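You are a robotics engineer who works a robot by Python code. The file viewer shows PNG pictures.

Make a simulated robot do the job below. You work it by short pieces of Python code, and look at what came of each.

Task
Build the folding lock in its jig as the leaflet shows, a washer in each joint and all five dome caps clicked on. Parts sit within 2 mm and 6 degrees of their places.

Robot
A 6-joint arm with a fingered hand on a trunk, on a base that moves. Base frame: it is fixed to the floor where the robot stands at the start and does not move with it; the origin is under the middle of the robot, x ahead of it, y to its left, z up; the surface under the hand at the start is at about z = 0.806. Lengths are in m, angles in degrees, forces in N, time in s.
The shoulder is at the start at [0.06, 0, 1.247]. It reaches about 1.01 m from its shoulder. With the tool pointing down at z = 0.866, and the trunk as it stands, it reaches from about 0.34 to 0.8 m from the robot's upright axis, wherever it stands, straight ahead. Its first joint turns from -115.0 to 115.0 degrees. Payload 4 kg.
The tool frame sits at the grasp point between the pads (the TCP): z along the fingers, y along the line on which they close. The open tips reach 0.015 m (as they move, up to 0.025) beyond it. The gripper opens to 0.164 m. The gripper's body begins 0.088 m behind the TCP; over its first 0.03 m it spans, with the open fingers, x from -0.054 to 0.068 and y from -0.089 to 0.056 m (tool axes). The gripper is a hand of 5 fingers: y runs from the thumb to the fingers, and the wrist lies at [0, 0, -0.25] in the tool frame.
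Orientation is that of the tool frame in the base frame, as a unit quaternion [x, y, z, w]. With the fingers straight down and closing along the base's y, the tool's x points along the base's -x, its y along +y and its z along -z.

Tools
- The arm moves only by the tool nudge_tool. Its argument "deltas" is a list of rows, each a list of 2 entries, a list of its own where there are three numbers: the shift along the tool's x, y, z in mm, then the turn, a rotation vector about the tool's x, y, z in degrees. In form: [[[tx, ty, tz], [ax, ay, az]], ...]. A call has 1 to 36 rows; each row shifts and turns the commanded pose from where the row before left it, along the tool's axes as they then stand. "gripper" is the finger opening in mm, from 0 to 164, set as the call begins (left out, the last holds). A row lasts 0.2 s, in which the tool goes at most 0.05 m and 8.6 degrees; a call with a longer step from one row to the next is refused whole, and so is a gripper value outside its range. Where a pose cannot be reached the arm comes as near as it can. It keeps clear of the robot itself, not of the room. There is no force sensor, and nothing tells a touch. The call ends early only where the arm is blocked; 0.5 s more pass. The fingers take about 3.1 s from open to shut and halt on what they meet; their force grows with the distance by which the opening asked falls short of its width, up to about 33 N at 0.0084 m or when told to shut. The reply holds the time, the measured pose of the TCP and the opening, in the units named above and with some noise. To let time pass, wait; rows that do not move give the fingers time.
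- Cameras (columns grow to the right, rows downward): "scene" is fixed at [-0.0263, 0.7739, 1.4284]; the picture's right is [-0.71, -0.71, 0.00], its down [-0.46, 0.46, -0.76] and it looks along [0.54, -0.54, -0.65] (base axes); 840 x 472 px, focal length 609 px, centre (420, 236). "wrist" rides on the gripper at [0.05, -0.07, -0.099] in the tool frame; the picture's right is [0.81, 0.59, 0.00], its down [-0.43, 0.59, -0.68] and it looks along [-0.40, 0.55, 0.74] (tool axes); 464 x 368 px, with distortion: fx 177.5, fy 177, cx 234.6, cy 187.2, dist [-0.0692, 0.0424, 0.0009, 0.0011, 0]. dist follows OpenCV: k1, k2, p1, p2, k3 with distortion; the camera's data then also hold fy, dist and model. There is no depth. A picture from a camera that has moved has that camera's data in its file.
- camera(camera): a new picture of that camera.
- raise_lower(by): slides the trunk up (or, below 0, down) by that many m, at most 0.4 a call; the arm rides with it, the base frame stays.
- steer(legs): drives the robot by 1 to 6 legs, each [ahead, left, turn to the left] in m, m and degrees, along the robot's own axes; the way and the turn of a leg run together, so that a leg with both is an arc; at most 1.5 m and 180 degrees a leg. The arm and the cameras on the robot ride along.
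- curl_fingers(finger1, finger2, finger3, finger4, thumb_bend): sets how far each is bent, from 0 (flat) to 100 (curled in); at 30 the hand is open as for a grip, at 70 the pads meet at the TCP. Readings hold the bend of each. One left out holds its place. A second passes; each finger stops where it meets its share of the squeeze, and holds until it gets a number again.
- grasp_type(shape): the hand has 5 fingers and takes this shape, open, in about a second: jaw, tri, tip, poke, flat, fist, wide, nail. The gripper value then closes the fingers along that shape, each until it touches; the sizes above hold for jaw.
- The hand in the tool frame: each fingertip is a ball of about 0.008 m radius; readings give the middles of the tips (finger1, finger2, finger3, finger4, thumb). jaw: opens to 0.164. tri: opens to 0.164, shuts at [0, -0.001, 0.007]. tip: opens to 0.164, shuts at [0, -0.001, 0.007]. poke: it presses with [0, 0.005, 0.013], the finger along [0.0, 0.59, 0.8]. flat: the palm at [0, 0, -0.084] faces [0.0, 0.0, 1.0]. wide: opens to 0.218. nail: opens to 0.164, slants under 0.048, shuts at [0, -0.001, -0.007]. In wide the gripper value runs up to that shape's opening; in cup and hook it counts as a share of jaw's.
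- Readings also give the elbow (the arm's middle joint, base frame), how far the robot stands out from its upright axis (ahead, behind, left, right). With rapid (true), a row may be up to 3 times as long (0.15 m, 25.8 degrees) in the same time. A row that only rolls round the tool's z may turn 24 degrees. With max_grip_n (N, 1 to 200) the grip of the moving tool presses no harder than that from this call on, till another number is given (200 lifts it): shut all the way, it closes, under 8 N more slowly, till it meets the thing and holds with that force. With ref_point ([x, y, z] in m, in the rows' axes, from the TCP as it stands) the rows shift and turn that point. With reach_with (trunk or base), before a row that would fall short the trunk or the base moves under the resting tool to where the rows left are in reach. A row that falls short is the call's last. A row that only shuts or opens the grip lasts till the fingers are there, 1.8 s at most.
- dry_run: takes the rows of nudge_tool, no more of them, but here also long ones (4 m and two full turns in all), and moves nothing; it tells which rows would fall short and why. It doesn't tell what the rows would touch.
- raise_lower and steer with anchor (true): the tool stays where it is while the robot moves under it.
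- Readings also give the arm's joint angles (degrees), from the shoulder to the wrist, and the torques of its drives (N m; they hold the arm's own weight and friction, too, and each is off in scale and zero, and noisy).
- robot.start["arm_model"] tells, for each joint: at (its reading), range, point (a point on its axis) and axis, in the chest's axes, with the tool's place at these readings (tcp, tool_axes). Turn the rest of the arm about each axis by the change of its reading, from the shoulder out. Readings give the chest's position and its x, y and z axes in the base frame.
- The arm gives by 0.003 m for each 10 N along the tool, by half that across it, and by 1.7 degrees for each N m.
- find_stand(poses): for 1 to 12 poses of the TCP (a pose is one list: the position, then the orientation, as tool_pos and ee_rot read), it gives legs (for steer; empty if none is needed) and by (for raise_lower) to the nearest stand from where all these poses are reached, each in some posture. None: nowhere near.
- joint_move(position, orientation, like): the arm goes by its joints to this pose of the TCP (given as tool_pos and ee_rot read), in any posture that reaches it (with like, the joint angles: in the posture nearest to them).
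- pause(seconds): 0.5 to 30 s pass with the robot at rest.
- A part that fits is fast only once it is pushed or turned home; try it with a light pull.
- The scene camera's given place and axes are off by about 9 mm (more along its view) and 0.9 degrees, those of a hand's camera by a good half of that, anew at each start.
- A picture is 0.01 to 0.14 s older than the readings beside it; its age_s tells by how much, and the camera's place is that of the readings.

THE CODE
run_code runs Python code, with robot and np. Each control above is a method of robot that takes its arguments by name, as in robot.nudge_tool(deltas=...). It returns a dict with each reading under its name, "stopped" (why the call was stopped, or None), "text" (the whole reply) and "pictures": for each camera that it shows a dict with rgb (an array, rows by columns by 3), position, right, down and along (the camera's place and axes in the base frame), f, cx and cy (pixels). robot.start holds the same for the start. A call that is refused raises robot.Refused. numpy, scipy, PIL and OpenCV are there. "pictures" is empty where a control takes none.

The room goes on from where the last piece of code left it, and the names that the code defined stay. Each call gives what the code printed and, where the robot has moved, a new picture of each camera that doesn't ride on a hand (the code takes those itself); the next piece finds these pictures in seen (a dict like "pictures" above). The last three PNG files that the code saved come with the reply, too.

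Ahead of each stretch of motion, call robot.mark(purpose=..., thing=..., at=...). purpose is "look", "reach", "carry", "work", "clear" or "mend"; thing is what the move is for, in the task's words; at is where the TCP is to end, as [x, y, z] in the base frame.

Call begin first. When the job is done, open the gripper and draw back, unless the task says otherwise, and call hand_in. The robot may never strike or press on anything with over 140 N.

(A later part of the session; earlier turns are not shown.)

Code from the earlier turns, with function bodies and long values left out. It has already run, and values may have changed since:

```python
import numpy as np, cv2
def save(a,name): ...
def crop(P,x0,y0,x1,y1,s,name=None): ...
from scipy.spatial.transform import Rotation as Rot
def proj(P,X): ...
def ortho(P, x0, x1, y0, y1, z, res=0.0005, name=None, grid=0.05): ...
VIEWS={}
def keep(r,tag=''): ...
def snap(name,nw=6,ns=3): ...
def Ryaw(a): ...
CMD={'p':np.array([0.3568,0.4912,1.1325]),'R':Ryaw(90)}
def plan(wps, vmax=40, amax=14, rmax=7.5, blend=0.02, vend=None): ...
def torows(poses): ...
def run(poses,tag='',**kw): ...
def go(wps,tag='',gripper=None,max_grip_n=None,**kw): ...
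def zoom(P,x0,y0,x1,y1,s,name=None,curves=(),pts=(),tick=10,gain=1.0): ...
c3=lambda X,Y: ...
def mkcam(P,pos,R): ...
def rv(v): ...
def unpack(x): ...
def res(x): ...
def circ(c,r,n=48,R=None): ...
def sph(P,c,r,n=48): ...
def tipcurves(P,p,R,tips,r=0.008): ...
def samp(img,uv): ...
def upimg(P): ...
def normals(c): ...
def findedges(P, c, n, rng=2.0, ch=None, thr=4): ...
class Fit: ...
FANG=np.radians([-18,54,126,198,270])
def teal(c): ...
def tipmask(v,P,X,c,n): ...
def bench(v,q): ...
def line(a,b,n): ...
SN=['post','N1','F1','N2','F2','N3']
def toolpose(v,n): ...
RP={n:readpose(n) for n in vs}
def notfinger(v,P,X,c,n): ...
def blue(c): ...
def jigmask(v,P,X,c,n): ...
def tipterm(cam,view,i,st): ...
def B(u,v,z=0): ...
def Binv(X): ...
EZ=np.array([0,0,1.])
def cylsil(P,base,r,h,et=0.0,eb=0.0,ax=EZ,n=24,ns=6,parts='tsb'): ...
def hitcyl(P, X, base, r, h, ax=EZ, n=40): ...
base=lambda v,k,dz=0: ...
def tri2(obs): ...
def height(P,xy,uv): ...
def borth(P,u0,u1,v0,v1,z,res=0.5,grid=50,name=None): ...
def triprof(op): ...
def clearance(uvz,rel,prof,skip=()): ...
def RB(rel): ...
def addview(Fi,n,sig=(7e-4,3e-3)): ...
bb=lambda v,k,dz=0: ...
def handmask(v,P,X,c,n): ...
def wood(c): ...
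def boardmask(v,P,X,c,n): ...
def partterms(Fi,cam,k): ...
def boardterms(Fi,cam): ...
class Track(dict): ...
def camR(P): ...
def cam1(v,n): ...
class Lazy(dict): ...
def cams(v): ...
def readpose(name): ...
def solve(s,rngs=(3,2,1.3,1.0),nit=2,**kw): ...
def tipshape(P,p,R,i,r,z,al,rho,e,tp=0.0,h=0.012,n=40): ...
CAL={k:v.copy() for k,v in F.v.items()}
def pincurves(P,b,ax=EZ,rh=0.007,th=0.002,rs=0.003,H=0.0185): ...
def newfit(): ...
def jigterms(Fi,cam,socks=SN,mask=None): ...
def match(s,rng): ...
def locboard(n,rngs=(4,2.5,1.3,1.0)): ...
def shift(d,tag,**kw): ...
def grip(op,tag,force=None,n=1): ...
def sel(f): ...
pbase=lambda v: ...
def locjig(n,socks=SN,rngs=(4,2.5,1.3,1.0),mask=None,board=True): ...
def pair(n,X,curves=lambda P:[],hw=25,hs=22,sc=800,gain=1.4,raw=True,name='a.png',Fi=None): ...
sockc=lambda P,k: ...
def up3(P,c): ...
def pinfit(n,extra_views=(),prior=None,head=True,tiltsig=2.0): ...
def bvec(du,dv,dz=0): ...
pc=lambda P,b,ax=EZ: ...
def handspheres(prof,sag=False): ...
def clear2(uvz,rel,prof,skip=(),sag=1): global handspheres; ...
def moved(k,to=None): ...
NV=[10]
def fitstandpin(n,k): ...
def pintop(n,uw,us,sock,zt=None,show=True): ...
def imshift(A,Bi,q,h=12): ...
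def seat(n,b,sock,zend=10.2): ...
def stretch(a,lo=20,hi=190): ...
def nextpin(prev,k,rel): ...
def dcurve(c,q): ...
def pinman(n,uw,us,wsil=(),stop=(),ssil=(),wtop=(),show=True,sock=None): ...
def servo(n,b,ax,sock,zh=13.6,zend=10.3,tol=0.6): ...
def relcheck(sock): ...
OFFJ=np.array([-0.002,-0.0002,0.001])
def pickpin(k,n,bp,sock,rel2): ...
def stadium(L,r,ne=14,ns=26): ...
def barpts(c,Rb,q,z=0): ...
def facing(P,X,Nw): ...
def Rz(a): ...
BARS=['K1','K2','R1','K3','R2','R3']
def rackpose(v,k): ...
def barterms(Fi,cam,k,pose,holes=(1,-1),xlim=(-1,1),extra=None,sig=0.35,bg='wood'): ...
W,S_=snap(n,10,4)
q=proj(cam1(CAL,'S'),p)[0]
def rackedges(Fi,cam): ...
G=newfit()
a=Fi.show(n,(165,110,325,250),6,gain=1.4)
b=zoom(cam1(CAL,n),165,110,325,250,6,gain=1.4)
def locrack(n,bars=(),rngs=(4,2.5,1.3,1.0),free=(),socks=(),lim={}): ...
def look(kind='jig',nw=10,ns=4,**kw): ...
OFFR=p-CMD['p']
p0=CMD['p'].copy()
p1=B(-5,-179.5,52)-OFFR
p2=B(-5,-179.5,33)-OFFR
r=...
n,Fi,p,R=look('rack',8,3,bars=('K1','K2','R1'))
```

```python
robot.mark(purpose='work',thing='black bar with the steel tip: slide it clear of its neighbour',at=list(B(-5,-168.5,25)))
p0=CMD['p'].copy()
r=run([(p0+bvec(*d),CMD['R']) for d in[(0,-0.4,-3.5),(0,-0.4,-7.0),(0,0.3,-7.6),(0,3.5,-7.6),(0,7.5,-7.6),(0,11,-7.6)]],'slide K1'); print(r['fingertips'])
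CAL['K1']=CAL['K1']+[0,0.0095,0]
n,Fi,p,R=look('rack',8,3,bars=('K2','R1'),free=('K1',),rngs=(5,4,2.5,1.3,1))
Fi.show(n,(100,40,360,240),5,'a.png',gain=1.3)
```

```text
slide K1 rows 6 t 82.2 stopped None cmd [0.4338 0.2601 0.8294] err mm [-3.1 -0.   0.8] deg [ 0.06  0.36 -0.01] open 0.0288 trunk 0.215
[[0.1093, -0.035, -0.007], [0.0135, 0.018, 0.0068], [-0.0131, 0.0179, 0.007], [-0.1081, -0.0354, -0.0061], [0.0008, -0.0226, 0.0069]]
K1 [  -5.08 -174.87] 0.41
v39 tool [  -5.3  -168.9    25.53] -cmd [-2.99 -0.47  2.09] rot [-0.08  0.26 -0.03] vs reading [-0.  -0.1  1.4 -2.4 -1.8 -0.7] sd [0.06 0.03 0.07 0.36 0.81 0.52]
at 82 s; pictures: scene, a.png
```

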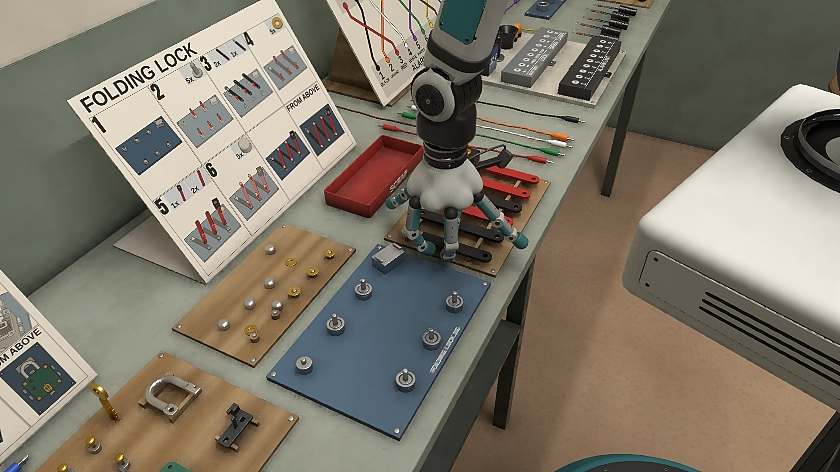

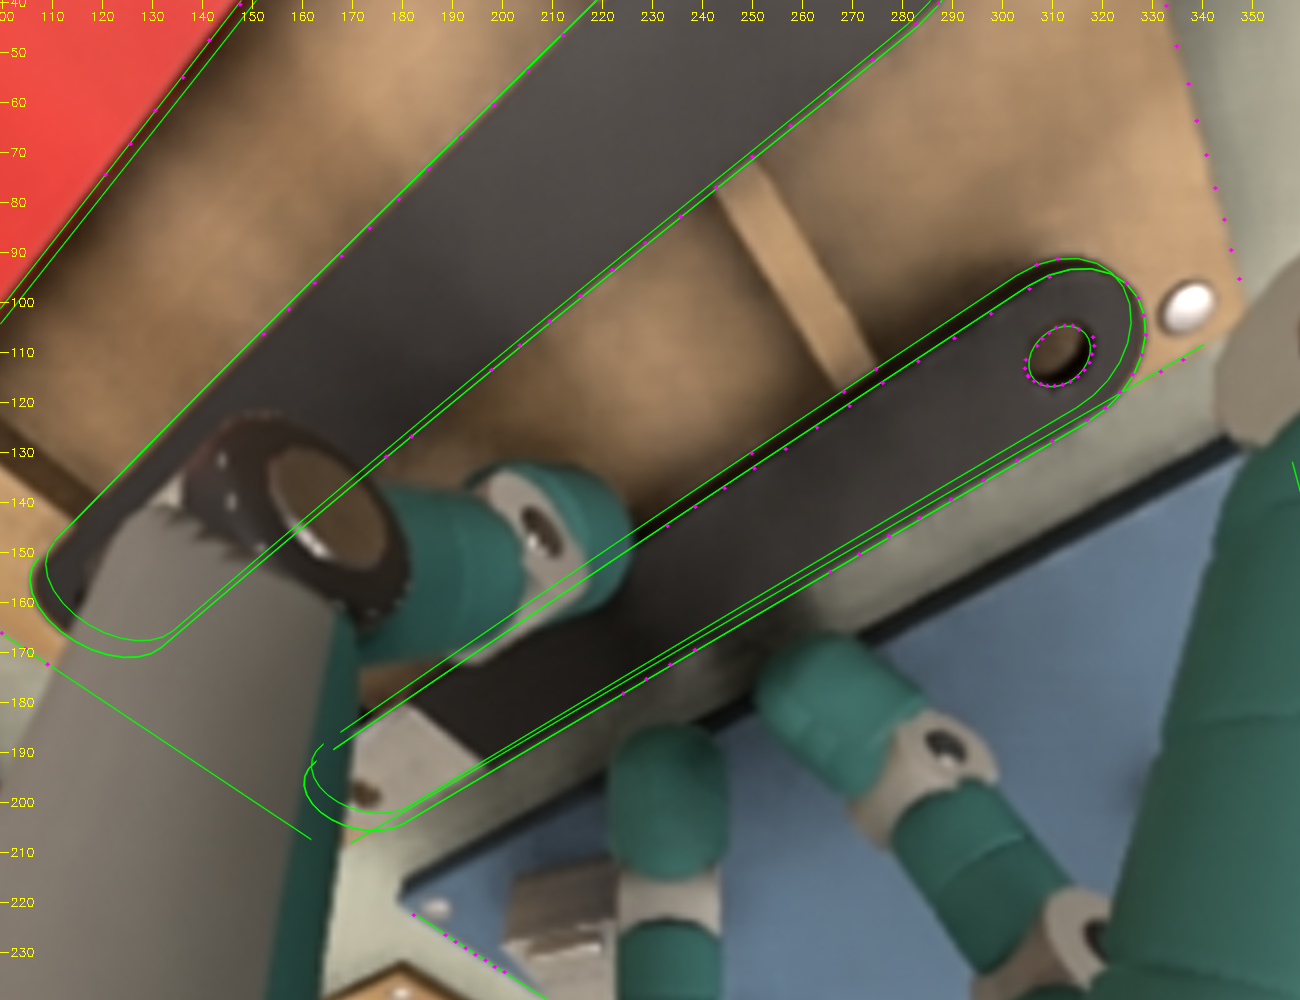

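```python
robot.mark(purpose='reach',thing='black bar with the steel tip',at=list(B(-5,-173,18.7)))
p0=CMD['p'].copy()
r=run([(p0+bvec(*d),CMD['R']) for d in[(0.2,-2.2,-0.8),(0.2,-3.9,-4),(0.2,-3.9,-6.8)]],'down K1')
r=grip(16,'grip K1'); print(r['fingertips'],r['bend'])
n,Fi,p,R=look('rack',8,3,bars=('K2','R1'),free=('K1',),rngs=(3,2.5,1.3,1))
Fi.show(n,(100,40,360,240),5,'a.png',gain=1.3)
```

```text
down K1 rows 3 t 83.3 stopped None cmd [0.4352 0.2565 0.8226] err mm [-3.   0.2  2. ] deg [ 0.06  0.36 -0.01] open 0.0288 trunk 0.215
grip K1 rows 1 t 84.4 stopped None cmd [0.4352 0.2565 0.8226] err mm [-2.8  0.4  1.7] deg [ 0.06  0.36 -0.01] open 0.0231 trunk 0.215
[[0.1017, -0.0331, -0.0009], [0.0075, 0.0137, 0.0051], [-0.0083, 0.014, 0.0037], [-0.1029, -0.0339, -0.0032], [-0.0001, -0.0168, 0.005]] [15.0, 67.0, 67.0, 14.0, 65.0]
K1 [  -3.91 -176.03] -0.55
v40 tool [  -4.69 -172.01   18.28] -cmd [-2.84  0.41  1.65] rot [-0.04  0.25 -0.05] vs reading [ 0.6 -0.1  0.6 -1.5 -1.3 -0.1] sd [0.05 0.03 0.07 0.34 0.82 0.54]
at 84 s; pictures: scene, a.png
```

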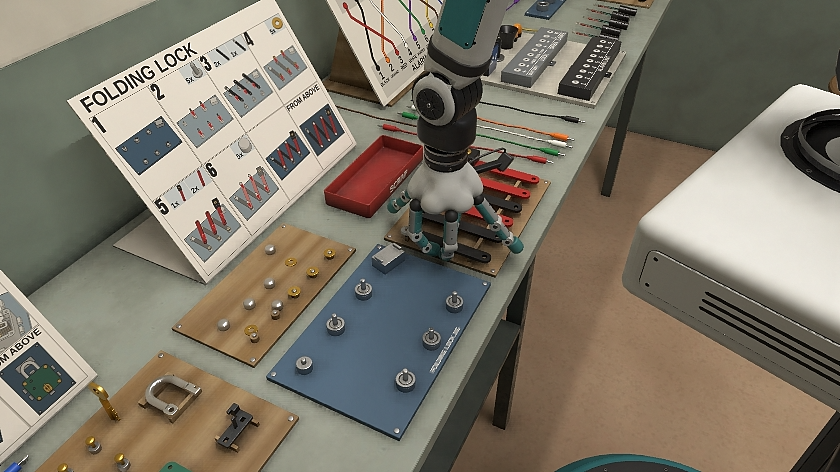

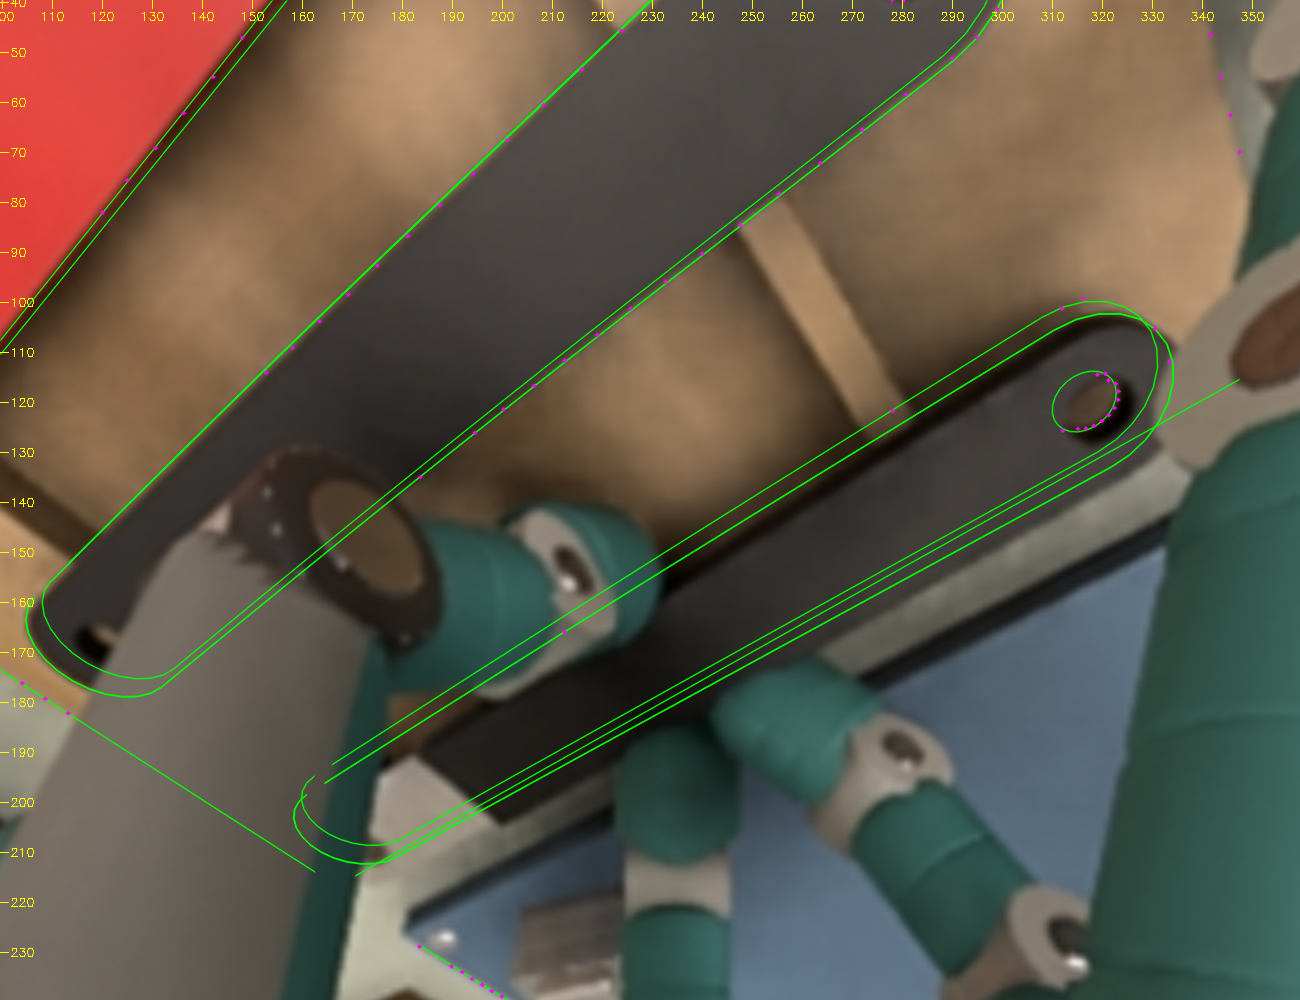

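```python
def heldfit(n,k,init=None,rngs=(6,4,3,2,1.3,1.0),xw=(-0.036,1),scene=True,sig=(0.003,0.003,0.003,0.08,0.05,0.05),extraS=None):
    Fi=newfit(); Fi.add('hb',np.array([0,-0.001,0.004,0,0,0]) if init is None else init,sig)
    flip=np.diag([-1.,1,-1])     # bar x = far end = tool -x, bar z up
    def pose(v):
        p,R=toolpose(v,n); return p+R@v['hb'][:3],R@rv(v['hb'][3:])@flip
    def occl(v,P,X,c,nn):
        p,R=toolpose(v,n); ft=np.array(VIEWS[n]['r']['fingertips']); ok=np.ones(len(X),bool); sp=[]
        for i in range(5):
            t=ft[i]; er=np.array([np.cos(FANG[i]),np.sin(FANG[i]),0]); rr=t@er; kn=er*0.045+[0,0,-0.088]
            ch=[t+er*0.001+[0,0,0.001],t+er*(0.011 if i in(1,2,4) else -0.004)-[0,0,0.012],er*(rr/2+(0.036 if i in(1,2,4) else 0.028))+[0,0,t[2]-0.043],kn]
            for a,b in zip(ch[:-1],ch[1:]): sp+=[(*(a+(b-a)*f),0.0118) for f in np.linspace(0,1,9)]
        sp+=[(0,0,-0.125,0.058),(0,0,-0.19,0.045),(0,0,-0.25,0.06)]; sp=np.array(sp); Cc=p+sp[:,:3]@R.T
        d=P['position']-X; L=np.linalg.norm(d,axis=1,keepdims=True); d=d/L; w=Cc[None]-X[:,None]; t=np.clip(np.einsum('ijk,ik->ij',w,d),0,L)
        return (np.linalg.norm(w-t[...,None]*d[:,None],axis=2)>sp[:,3]).all(1)
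    xl=(-1,0.036) if k in('K1','R3') else (-1,1)
    barterms(Fi,n,k,pose,holes=(-1,),xlim=xl,extra=occl,bg='lum',sig=0.3)
    if scene: barterms(Fi,'S'+n,k,pose,holes=(-1,) if k=='R3' else (1,-1),xlim=xl,extra=occl,bg='lum',sig=0.4)
    Fi.solve(rngs); Fi.pose=pose; c,Rb=pose(Fi.v)
    print('held',(Fi.v['hb'][:3]*1000).round(2),np.degrees(Fi.v['hb'][3:]).round(2),'sd',(Fi.sd['hb'][:3]*1000).round(2),np.degrees(Fi.sd['hb'][3:]).round(2))
    print('holes (top) near',Binv(c-Rb[:,0]*0.065).round(2),'far',Binv(c+Rb[:,0]*0.065).round(2))
    return Fi
def showheld(Fi,n,name='a.png',more=lambda P:[]):
    c,Rb=Fi.pose(Fi.v); Sx=cam1(CAL,'S'+n); q=np.round(proj(Sx,c)[0])
    a=Fi.show(n,(160,95,345,225),7,gain=1.5,more=more(cam1(CAL,n))); b=Fi.show('S'+n,(q[0]-72,q[1]-36,q[0]+72,q[1]+36),9,gain=1.5,more=more(Sx)); w=min(a.shape[1],b.shape[1]); save(np.vstack([a[:,:w],b[:,:w]]),name)
Fi=heldfit(n,'K1'); showheld(Fi,n)
```

```text
held [ 0.38 -0.94  3.8 ] [ 0.03 -1.27 -0.21] sd [0.08 0.12 0.15] [0.46 0.17 0.13]
holes (top) near [ -70.08 -173.02   13.33] far [  59.9  -172.89   15.64]
at 84 s; pictures: a.png
```

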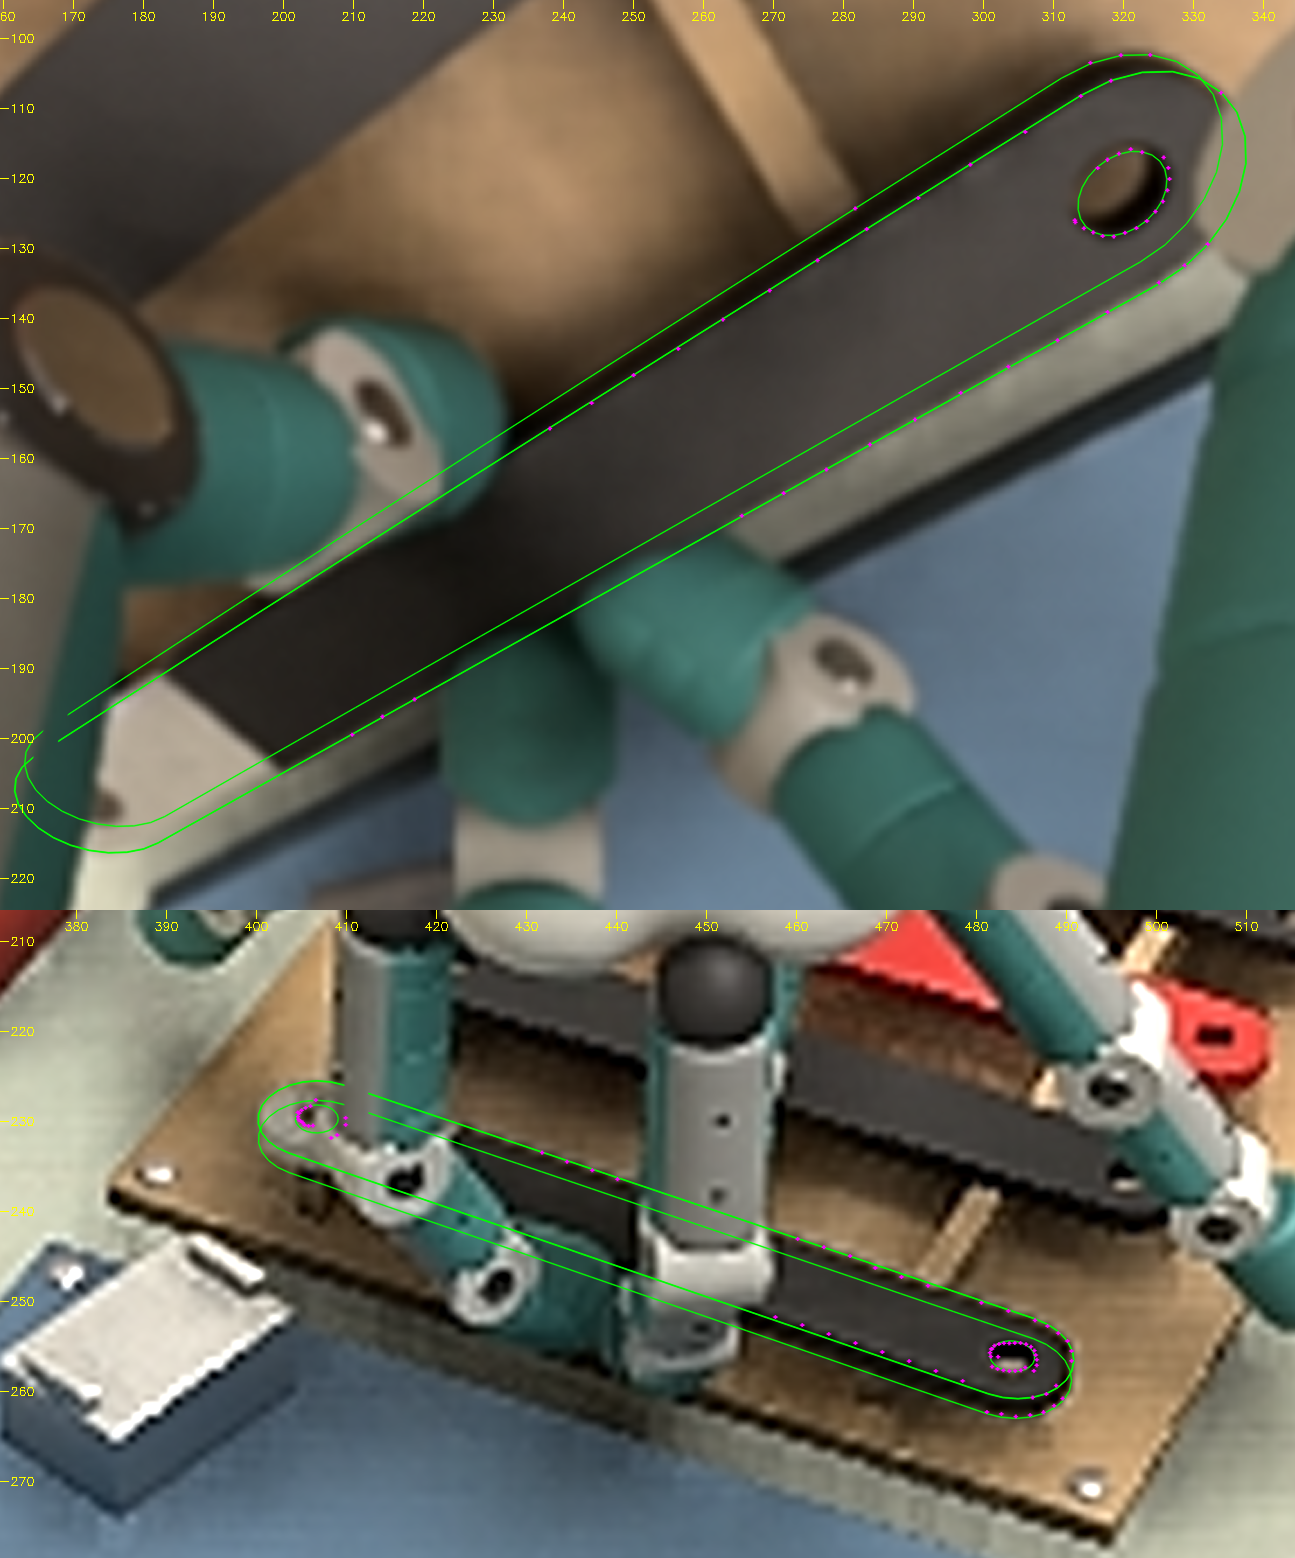

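```python
HB=Fi.v['hb'].copy(); FLIP=np.diag([-1.,1,-1]); CAL['bar']=np.array([0.065,0.0101,0.0046,0.00372])
def bargoal(near,far,ztop):
    a=B(*near,ztop); b=B(*far,ztop); d=b-a; return (a+b)/2,Rz(np.arctan2(d[1],d[0]))
def toolfor(c,Rb,hb):
    R=Rb@FLIP.T@rv(hb[3:]).T; return c-R@hb[:3],R
def carrybar(near,far,hb,thing,ztop=40,off=None,travel=58):
    c,Rb=bargoal(near,far,ztop); p,R=toolfor(c,Rb,hb); tgt=p-(OFFJ if off is None else off); p0=CMD['p'].copy(); top=B(0,0,travel)[2]
    robot.mark(purpose='carry',thing=thing,at=list(p-EZ*0.022))
    r=go([([p0[0],p0[1],top],None),([tgt[0],tgt[1],top],R),(tgt,None)],'carry',vmax=28,amax=6,blend=0.012); print(r['fingertips'],r['bend'])
OFFJ=np.array([-0.0026,-0.0002,0.0013])
carrybar(CAL['N1']*1000,CAL['post']*1000,HB,'black bar with the steel tip, onto the post and the first pin')
n,Fi,p,R=look('jig',10,4)
Fi.show(n,(0,0,400,300),3,'b.png')
Fi=heldfit(n,'K1',HB)
PINT={k:CAL[k]*1000 for k in SN}
def pinsc(P,ks): return [(c_,(255,255,0)) for k in ks for c_ in [proj(P,cylsil(P,B(*PINT[k],12.5),0.0032,0.0065 if k=='post' else 0.0167,0.0012))]]
showheld(Fi,n,more=lambda P:pinsc(P,['N1','post']))
```

```text
carry rows 15 t 87.9 stopped None cmd [0.3527 0.5068 0.8485] err mm [-1.6  0.5  1.1] deg [ 0.06 -0.18 -0.23] open 0.0222 trunk 0.215
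[[0.0887, -0.0281, 0.005], [0.0102, 0.012, 0.0059], [-0.0081, 0.0138, 0.0051], [-0.089, -0.0289, 0.0052], [-0.0001, -0.0168, 0.005]] [27.0, 67.0, 67.0, 27.0, 65.0]
v41 tool [-3.73 90.49 43.66] -cmd [-1.33 -0.21  1.17] rot [ 0.06 -0.23 -0.31] vs reading [ 0.5 -1.   0.1 -0.2 -2.2 -0.4] sd [0.05 0.05 0.06 0.74 0.53 0.41]
held [ 0.54 -1.71  4.07] [-0.64 -0.58 -0.94] sd [0.09 0.09 0.12] [0.48 0.14 0.1 ]
holes (top) near [-66.22  70.33  40.12] far [ 58.49 107.02  39.08]
at 88 s; pictures: scene, b.png, a.png
```

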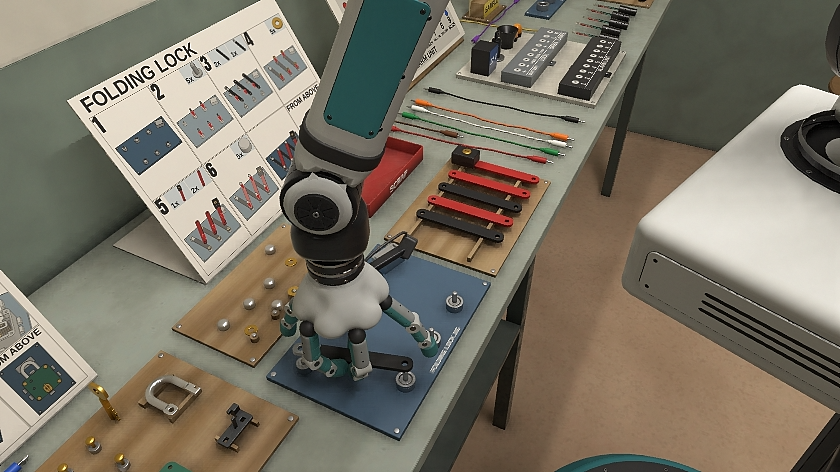

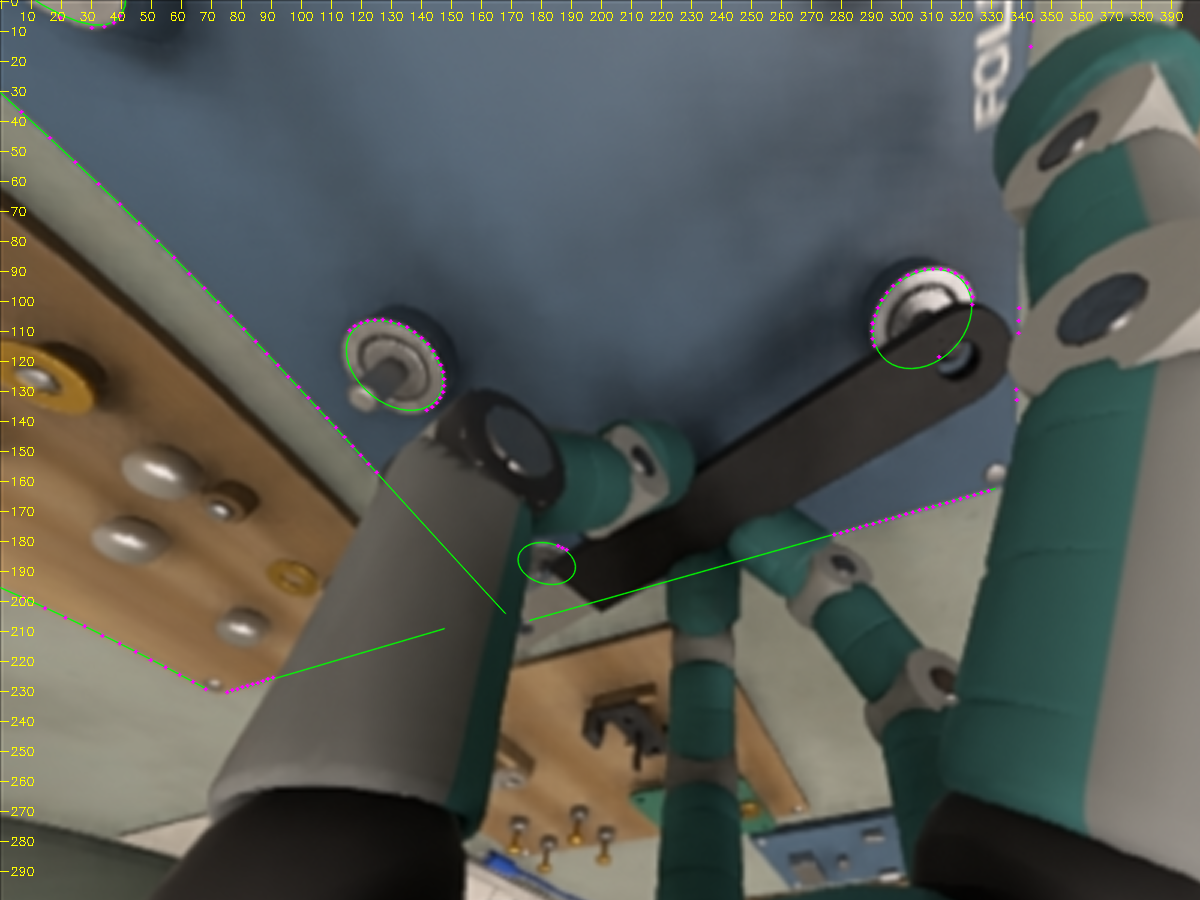

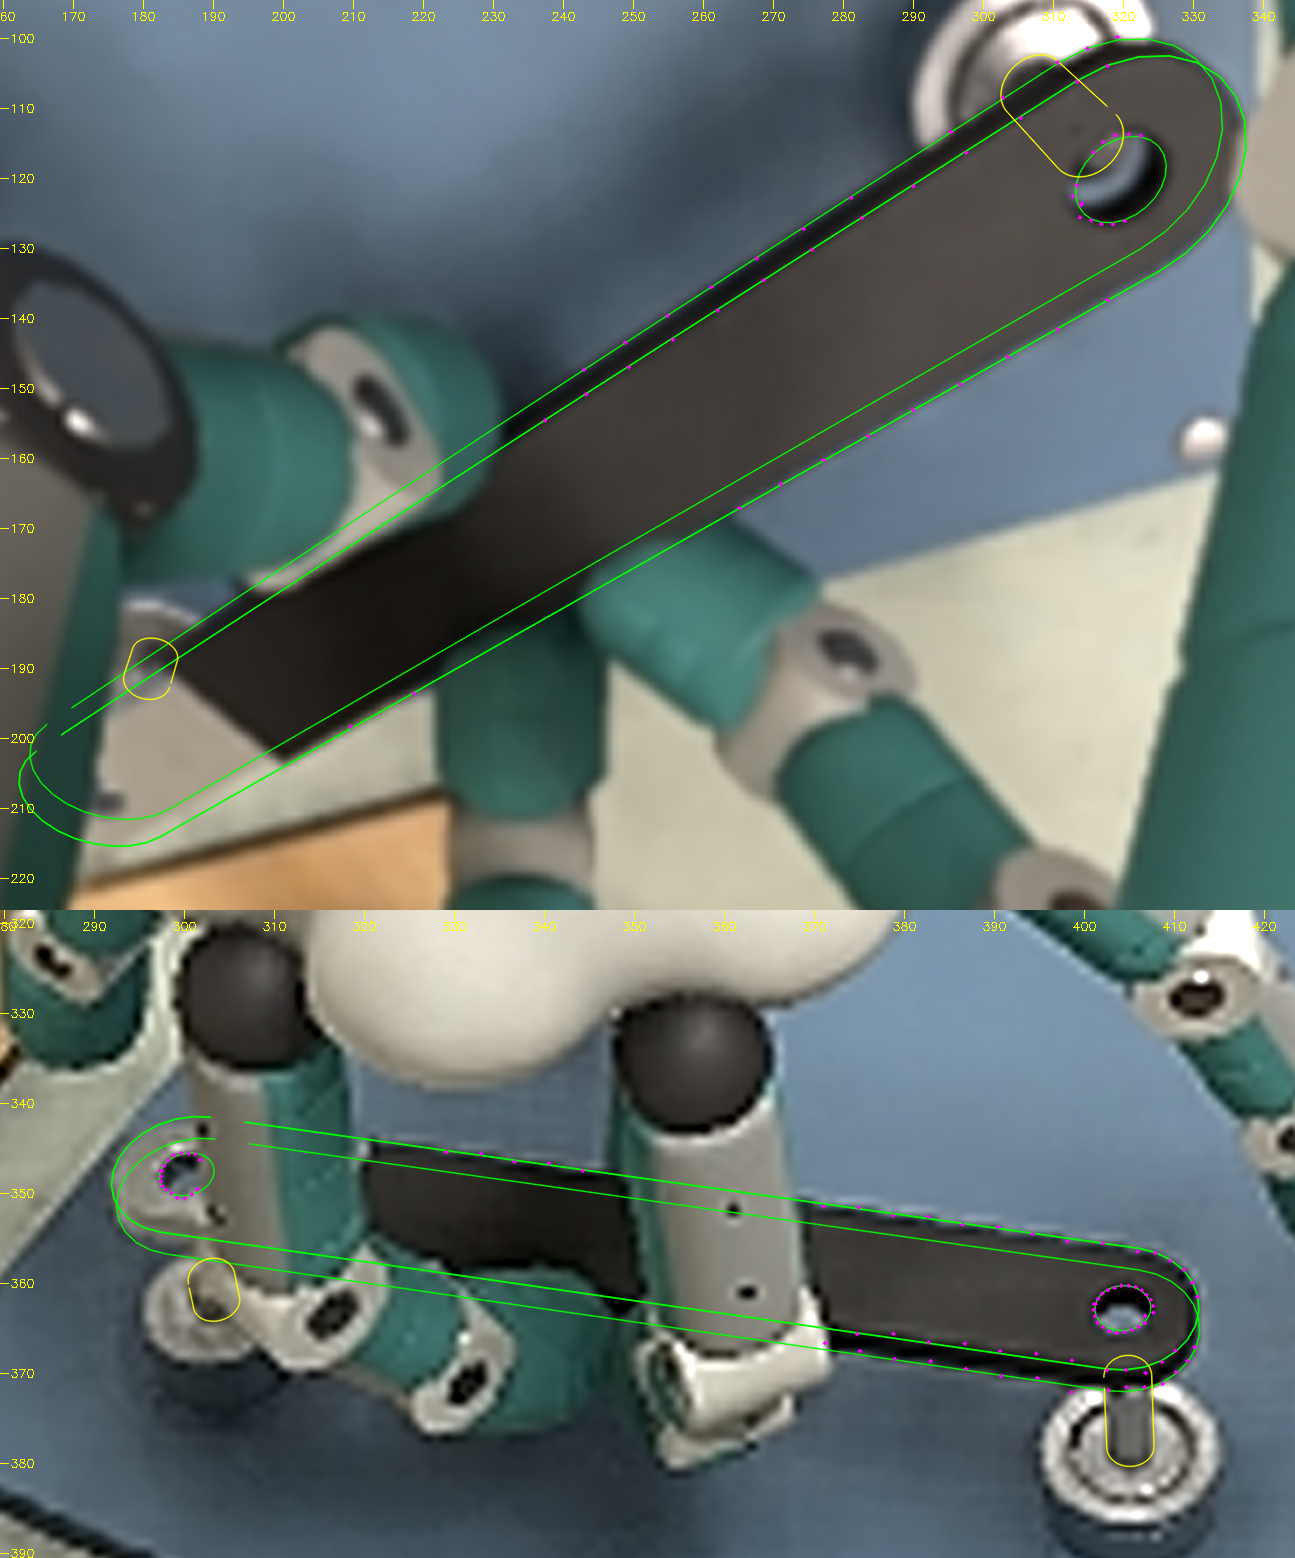

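```python
def barmove(Fi,n,near,far,ztop,gain=1.0,rot=True):
    # command that takes the held bar to the goal, from the measured state
    p,R=toolpose(CAL,n); c,Rb=Fi.pose(Fi.v); cg,Rg=bargoal(near,far,ztop)
    w=Rot.from_matrix(Rg@Rb.T).as_rotvec(); w=w-Rb[:,0]*(w@Rb[:,0])*0.5
    D=rv(w*gain) if rot else np.eye(3); d=cg-c; d[:2]*=gain
    return CMD['p']+d+(D-np.eye(3))@(p-c),D@CMD['R']
def barlook(k,hb,near,far,show=True,ks=(),**kw):
    n,Fi,p,R=look('jig',8,4,**kw); Fi=heldfit(n,k,hb,rngs=(3,2,1.3,1.0)); c,Rb=Fi.pose(Fi.v)
    e=[np.array(g)-Binv(c+s_*Rb[:,0]*0.065-Rb[:,2]*0.004)[:2] for g,s_ in((near,-1),(far,1))]; print('err near',e[0].round(2),'far',e[1].round(2))
    if show: showheld(Fi,n,more=lambda P:pinsc(P,ks))
    return n,Fi,e
q,Q=barmove(Fi,n,PINT['N1'],PINT['post'],35.6); p0=CMD['p'].copy(); d=q-p0
r=run([(p0+[d[0],d[1],d[2]*0.4],Q),(q,Q)],'align K1')
n,Fi,e=barlook('K1',Fi.v['hb'],PINT['N1'],PINT['post'],ks=['N1','post'],socks=['F1','N2','F2'])
```

```text
align K1 rows 2 t 88.8 stopped None cmd [0.3511 0.5075 0.8445] err mm [-0.7 -0.6 -0.1] deg [-0.1   0.08 -0.17] open 0.0229 trunk 0.215
v42 tool [-4.6  91.39 39.65] -cmd [-0.85 -0.36  1.16] rot [ 0.05 -0.14 -0.13] vs reading [ 0.1 -0.3  1.1  1.8 -2.7  1.3] sd [0.07 0.09 0.08 0.88 0.61 0.75]
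held [ 0.46 -2.07  4.15] [-1.85 -1.19 -0.88] sd [0.1  0.09 0.12] [0.51 0.14 0.1 ]
holes (top) near [-67.    71.23  34.91] far [ 57.91 107.23  36.11]
err near [-0.54  0.65] far [-0.63  0.38]
at 89 s; pictures: scene, a.png
```

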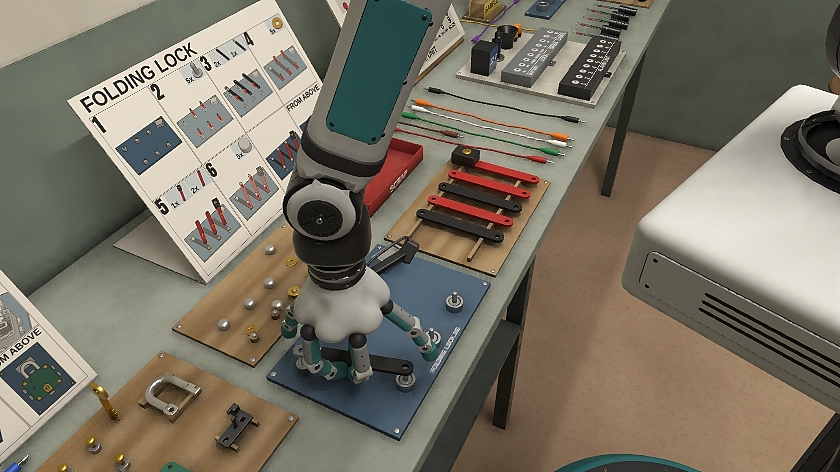

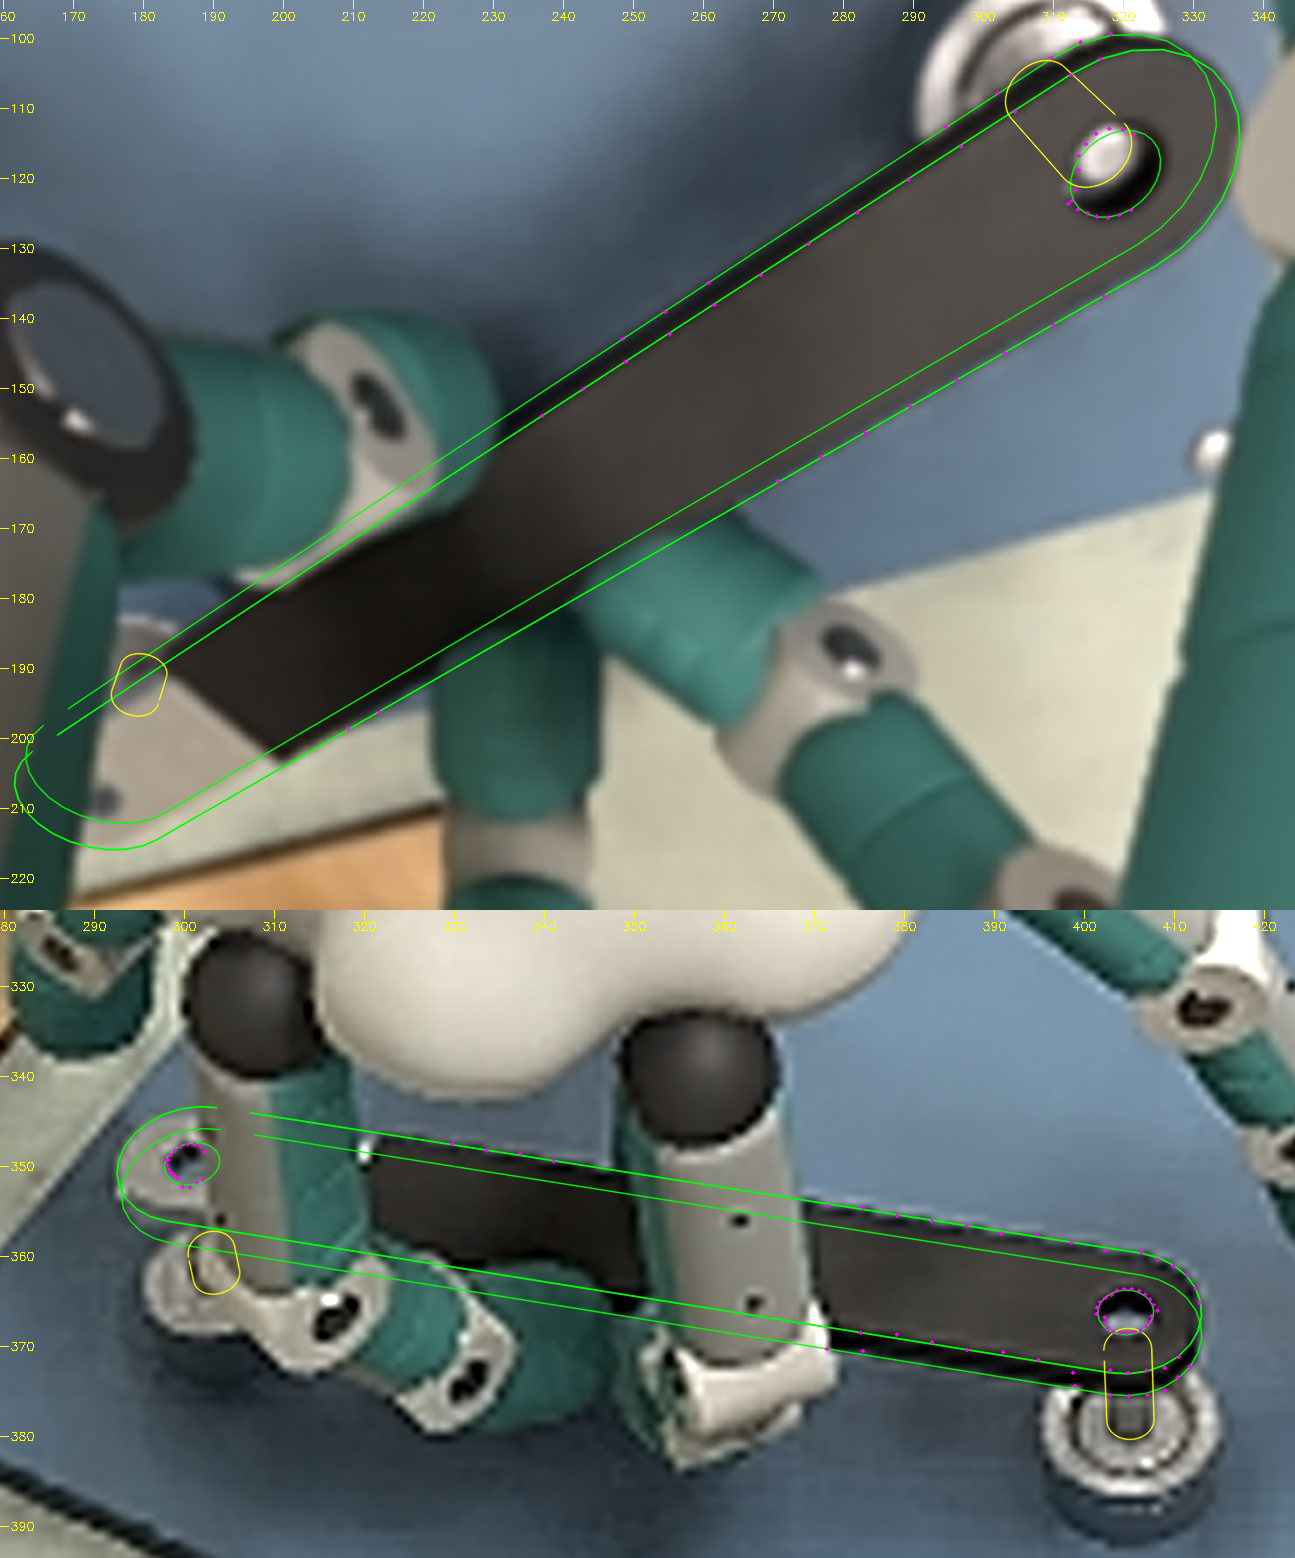

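```python
q,Q=barmove(Fi,n,PINT['N1'],PINT['post'],26.0,rot=False); p0=CMD['p'].copy(); d=q-p0
r=run([(p0+[d[0],d[1],d[2]*f],Q) for f in(0.06,0.3,0.65,1)],'thread K1')
n,Fi,e=barlook('K1',Fi.v['hb'],PINT['N1'],PINT['post'],ks=['N1','post'],socks=['F1','N2','F2'])
```

```text
thread K1 rows 4 t 89.9 stopped None cmd [0.3504 0.5079 0.8349] err mm [-2.1  0.3  0.9] deg [-0.14  0.18 -0.17] open 0.0229 trunk 0.215
v43 tool [-5.71 92.08 30.07] -cmd [-1.37 -0.46  1.09] rot [ 0.06 -0.04 -0.11] vs reading [ 0.8 -1.2  0.4  2.2 -2.8  2. ] sd [0.09 0.1  0.09 0.88 0.61 0.78]
held [ 0.72 -2.31  4.04] [-1.75 -0.95 -1.1 ] sd [0.12 0.09 0.13] [0.51 0.15 0.1 ]
holes (top) near [-68.23  71.36  25.8 ] far [ 56.53 107.89  26.3 ]
err near [0.7  0.52] far [ 0.77 -0.27]
at 90 s; pictures: scene, a.png
```

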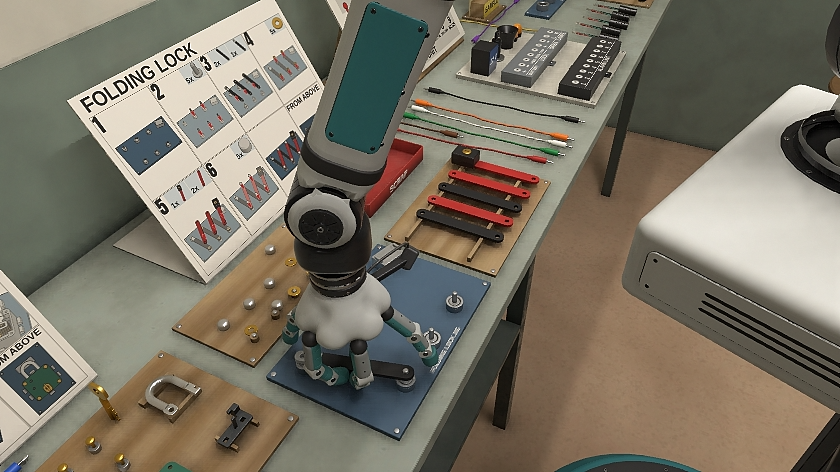

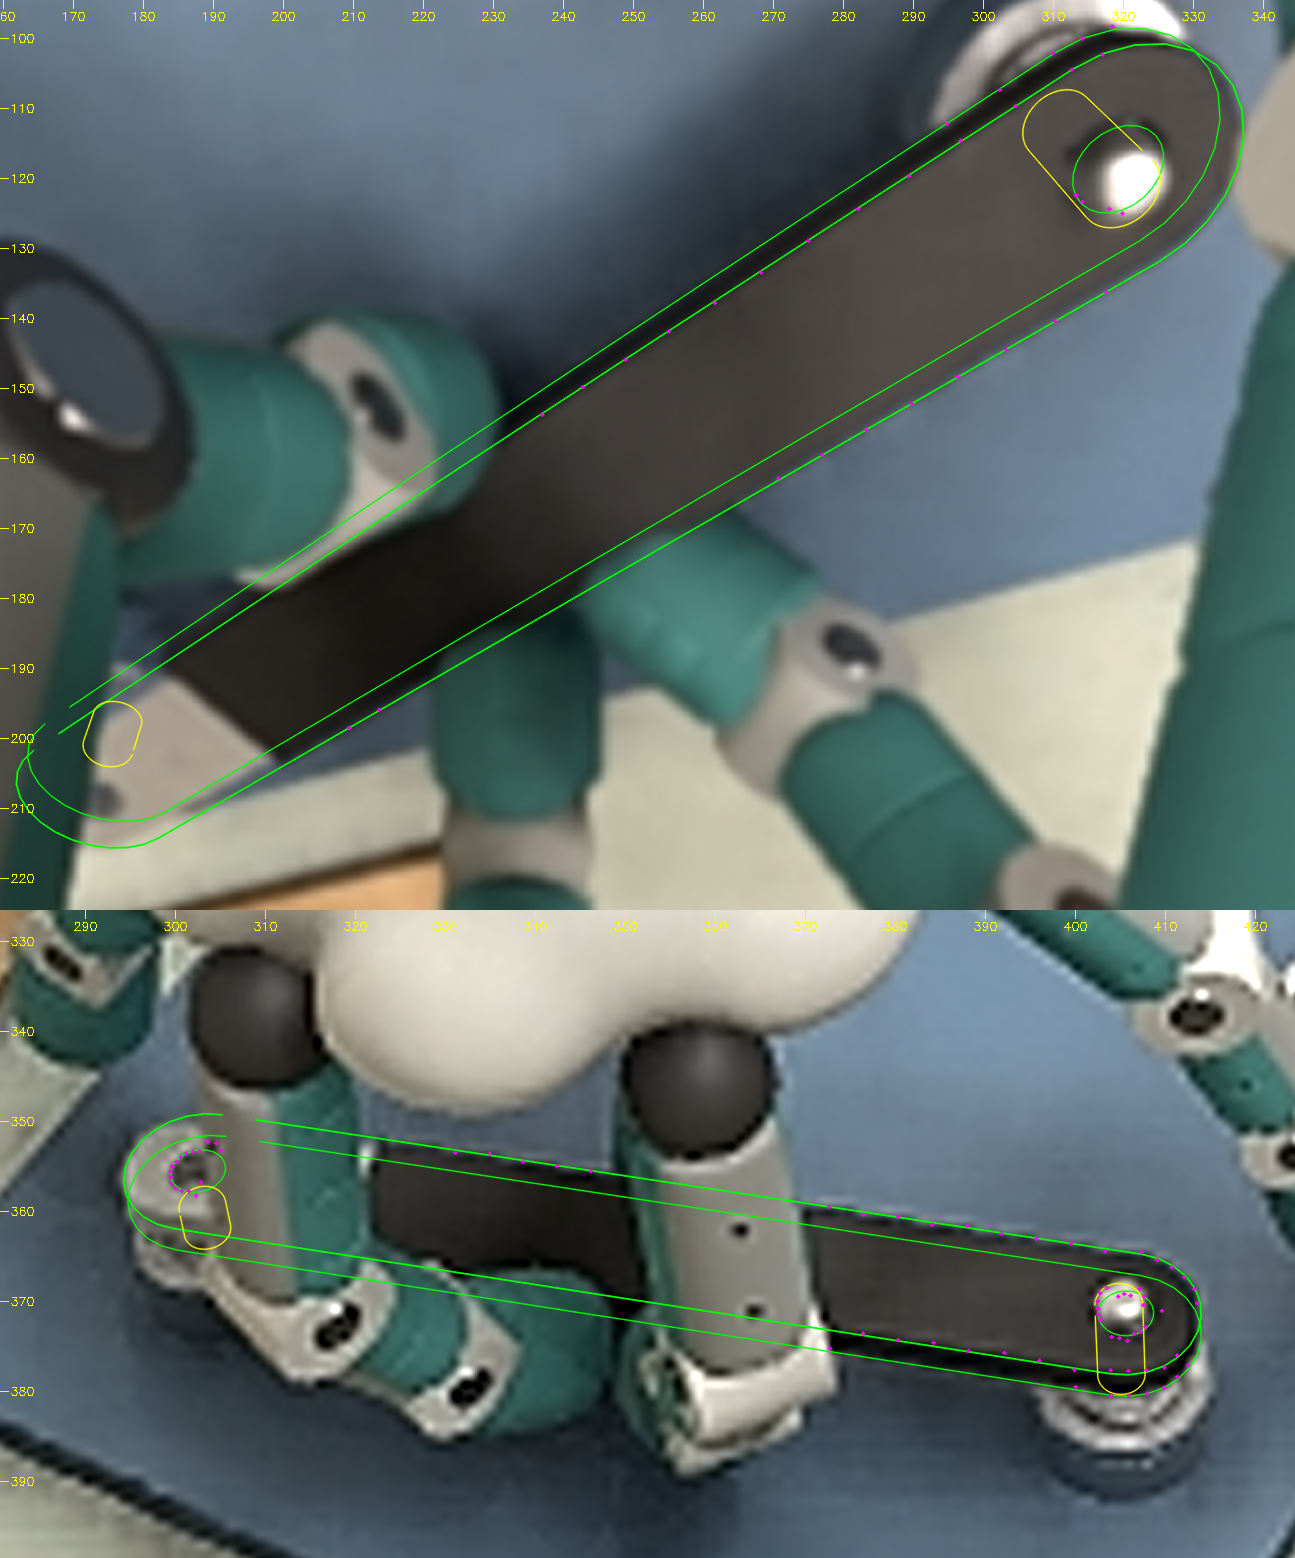

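```python
q,Q=barmove(Fi,n,PINT['N1'],PINT['post'],16.6,gain=0.7,rot=False); p0=CMD['p'].copy(); d=q-p0
r=run([(p0+[d[0],d[1],d[2]*f],Q) for f in(0.12,0.42,0.72,1)],'seat K1'); print(r['fingertips'])
n,Fi,e=barlook('K1',Fi.v['hb'],PINT['N1'],PINT['post'],ks=['N1','post'],socks=['F1','N2','F2'])
```

```text
seat K1 rows 4 t 91.0 stopped None cmd [0.3508 0.5083 0.8255] err mm [-2.2  1.3  1.6] deg [-0.14  0.18 -0.17] open 0.023 trunk 0.215
[[0.0887, -0.0281, 0.005], [0.0102, 0.012, 0.0059], [-0.0088, 0.0114, 0.0042], [-0.089, -0.0289, 0.0052], [-0.0003, -0.017, 0.0061]]
v44 tool [-5.67 92.24 21.17] -cmd [-1.82 -0.61  1.65] rot [ 0.05 -0.05 -0.15] vs reading [ 0.  -1.7  0.3  2.2 -3.3  0.9] sd [0.08 0.09 0.08 0.8  0.58 0.77]
held [ 0.08 -2.39  3.26] [-0.71 -0.66 -0.91] sd [0.09 0.1  0.13] [0.52 0.15 0.1 ]
holes (top) near [-67.61  71.86  18.02] far [ 57.29 107.92  17.82]
err near [0.09 0.09] far [ 0.02 -0.22]
at 91 s; pictures: scene, a.png
```

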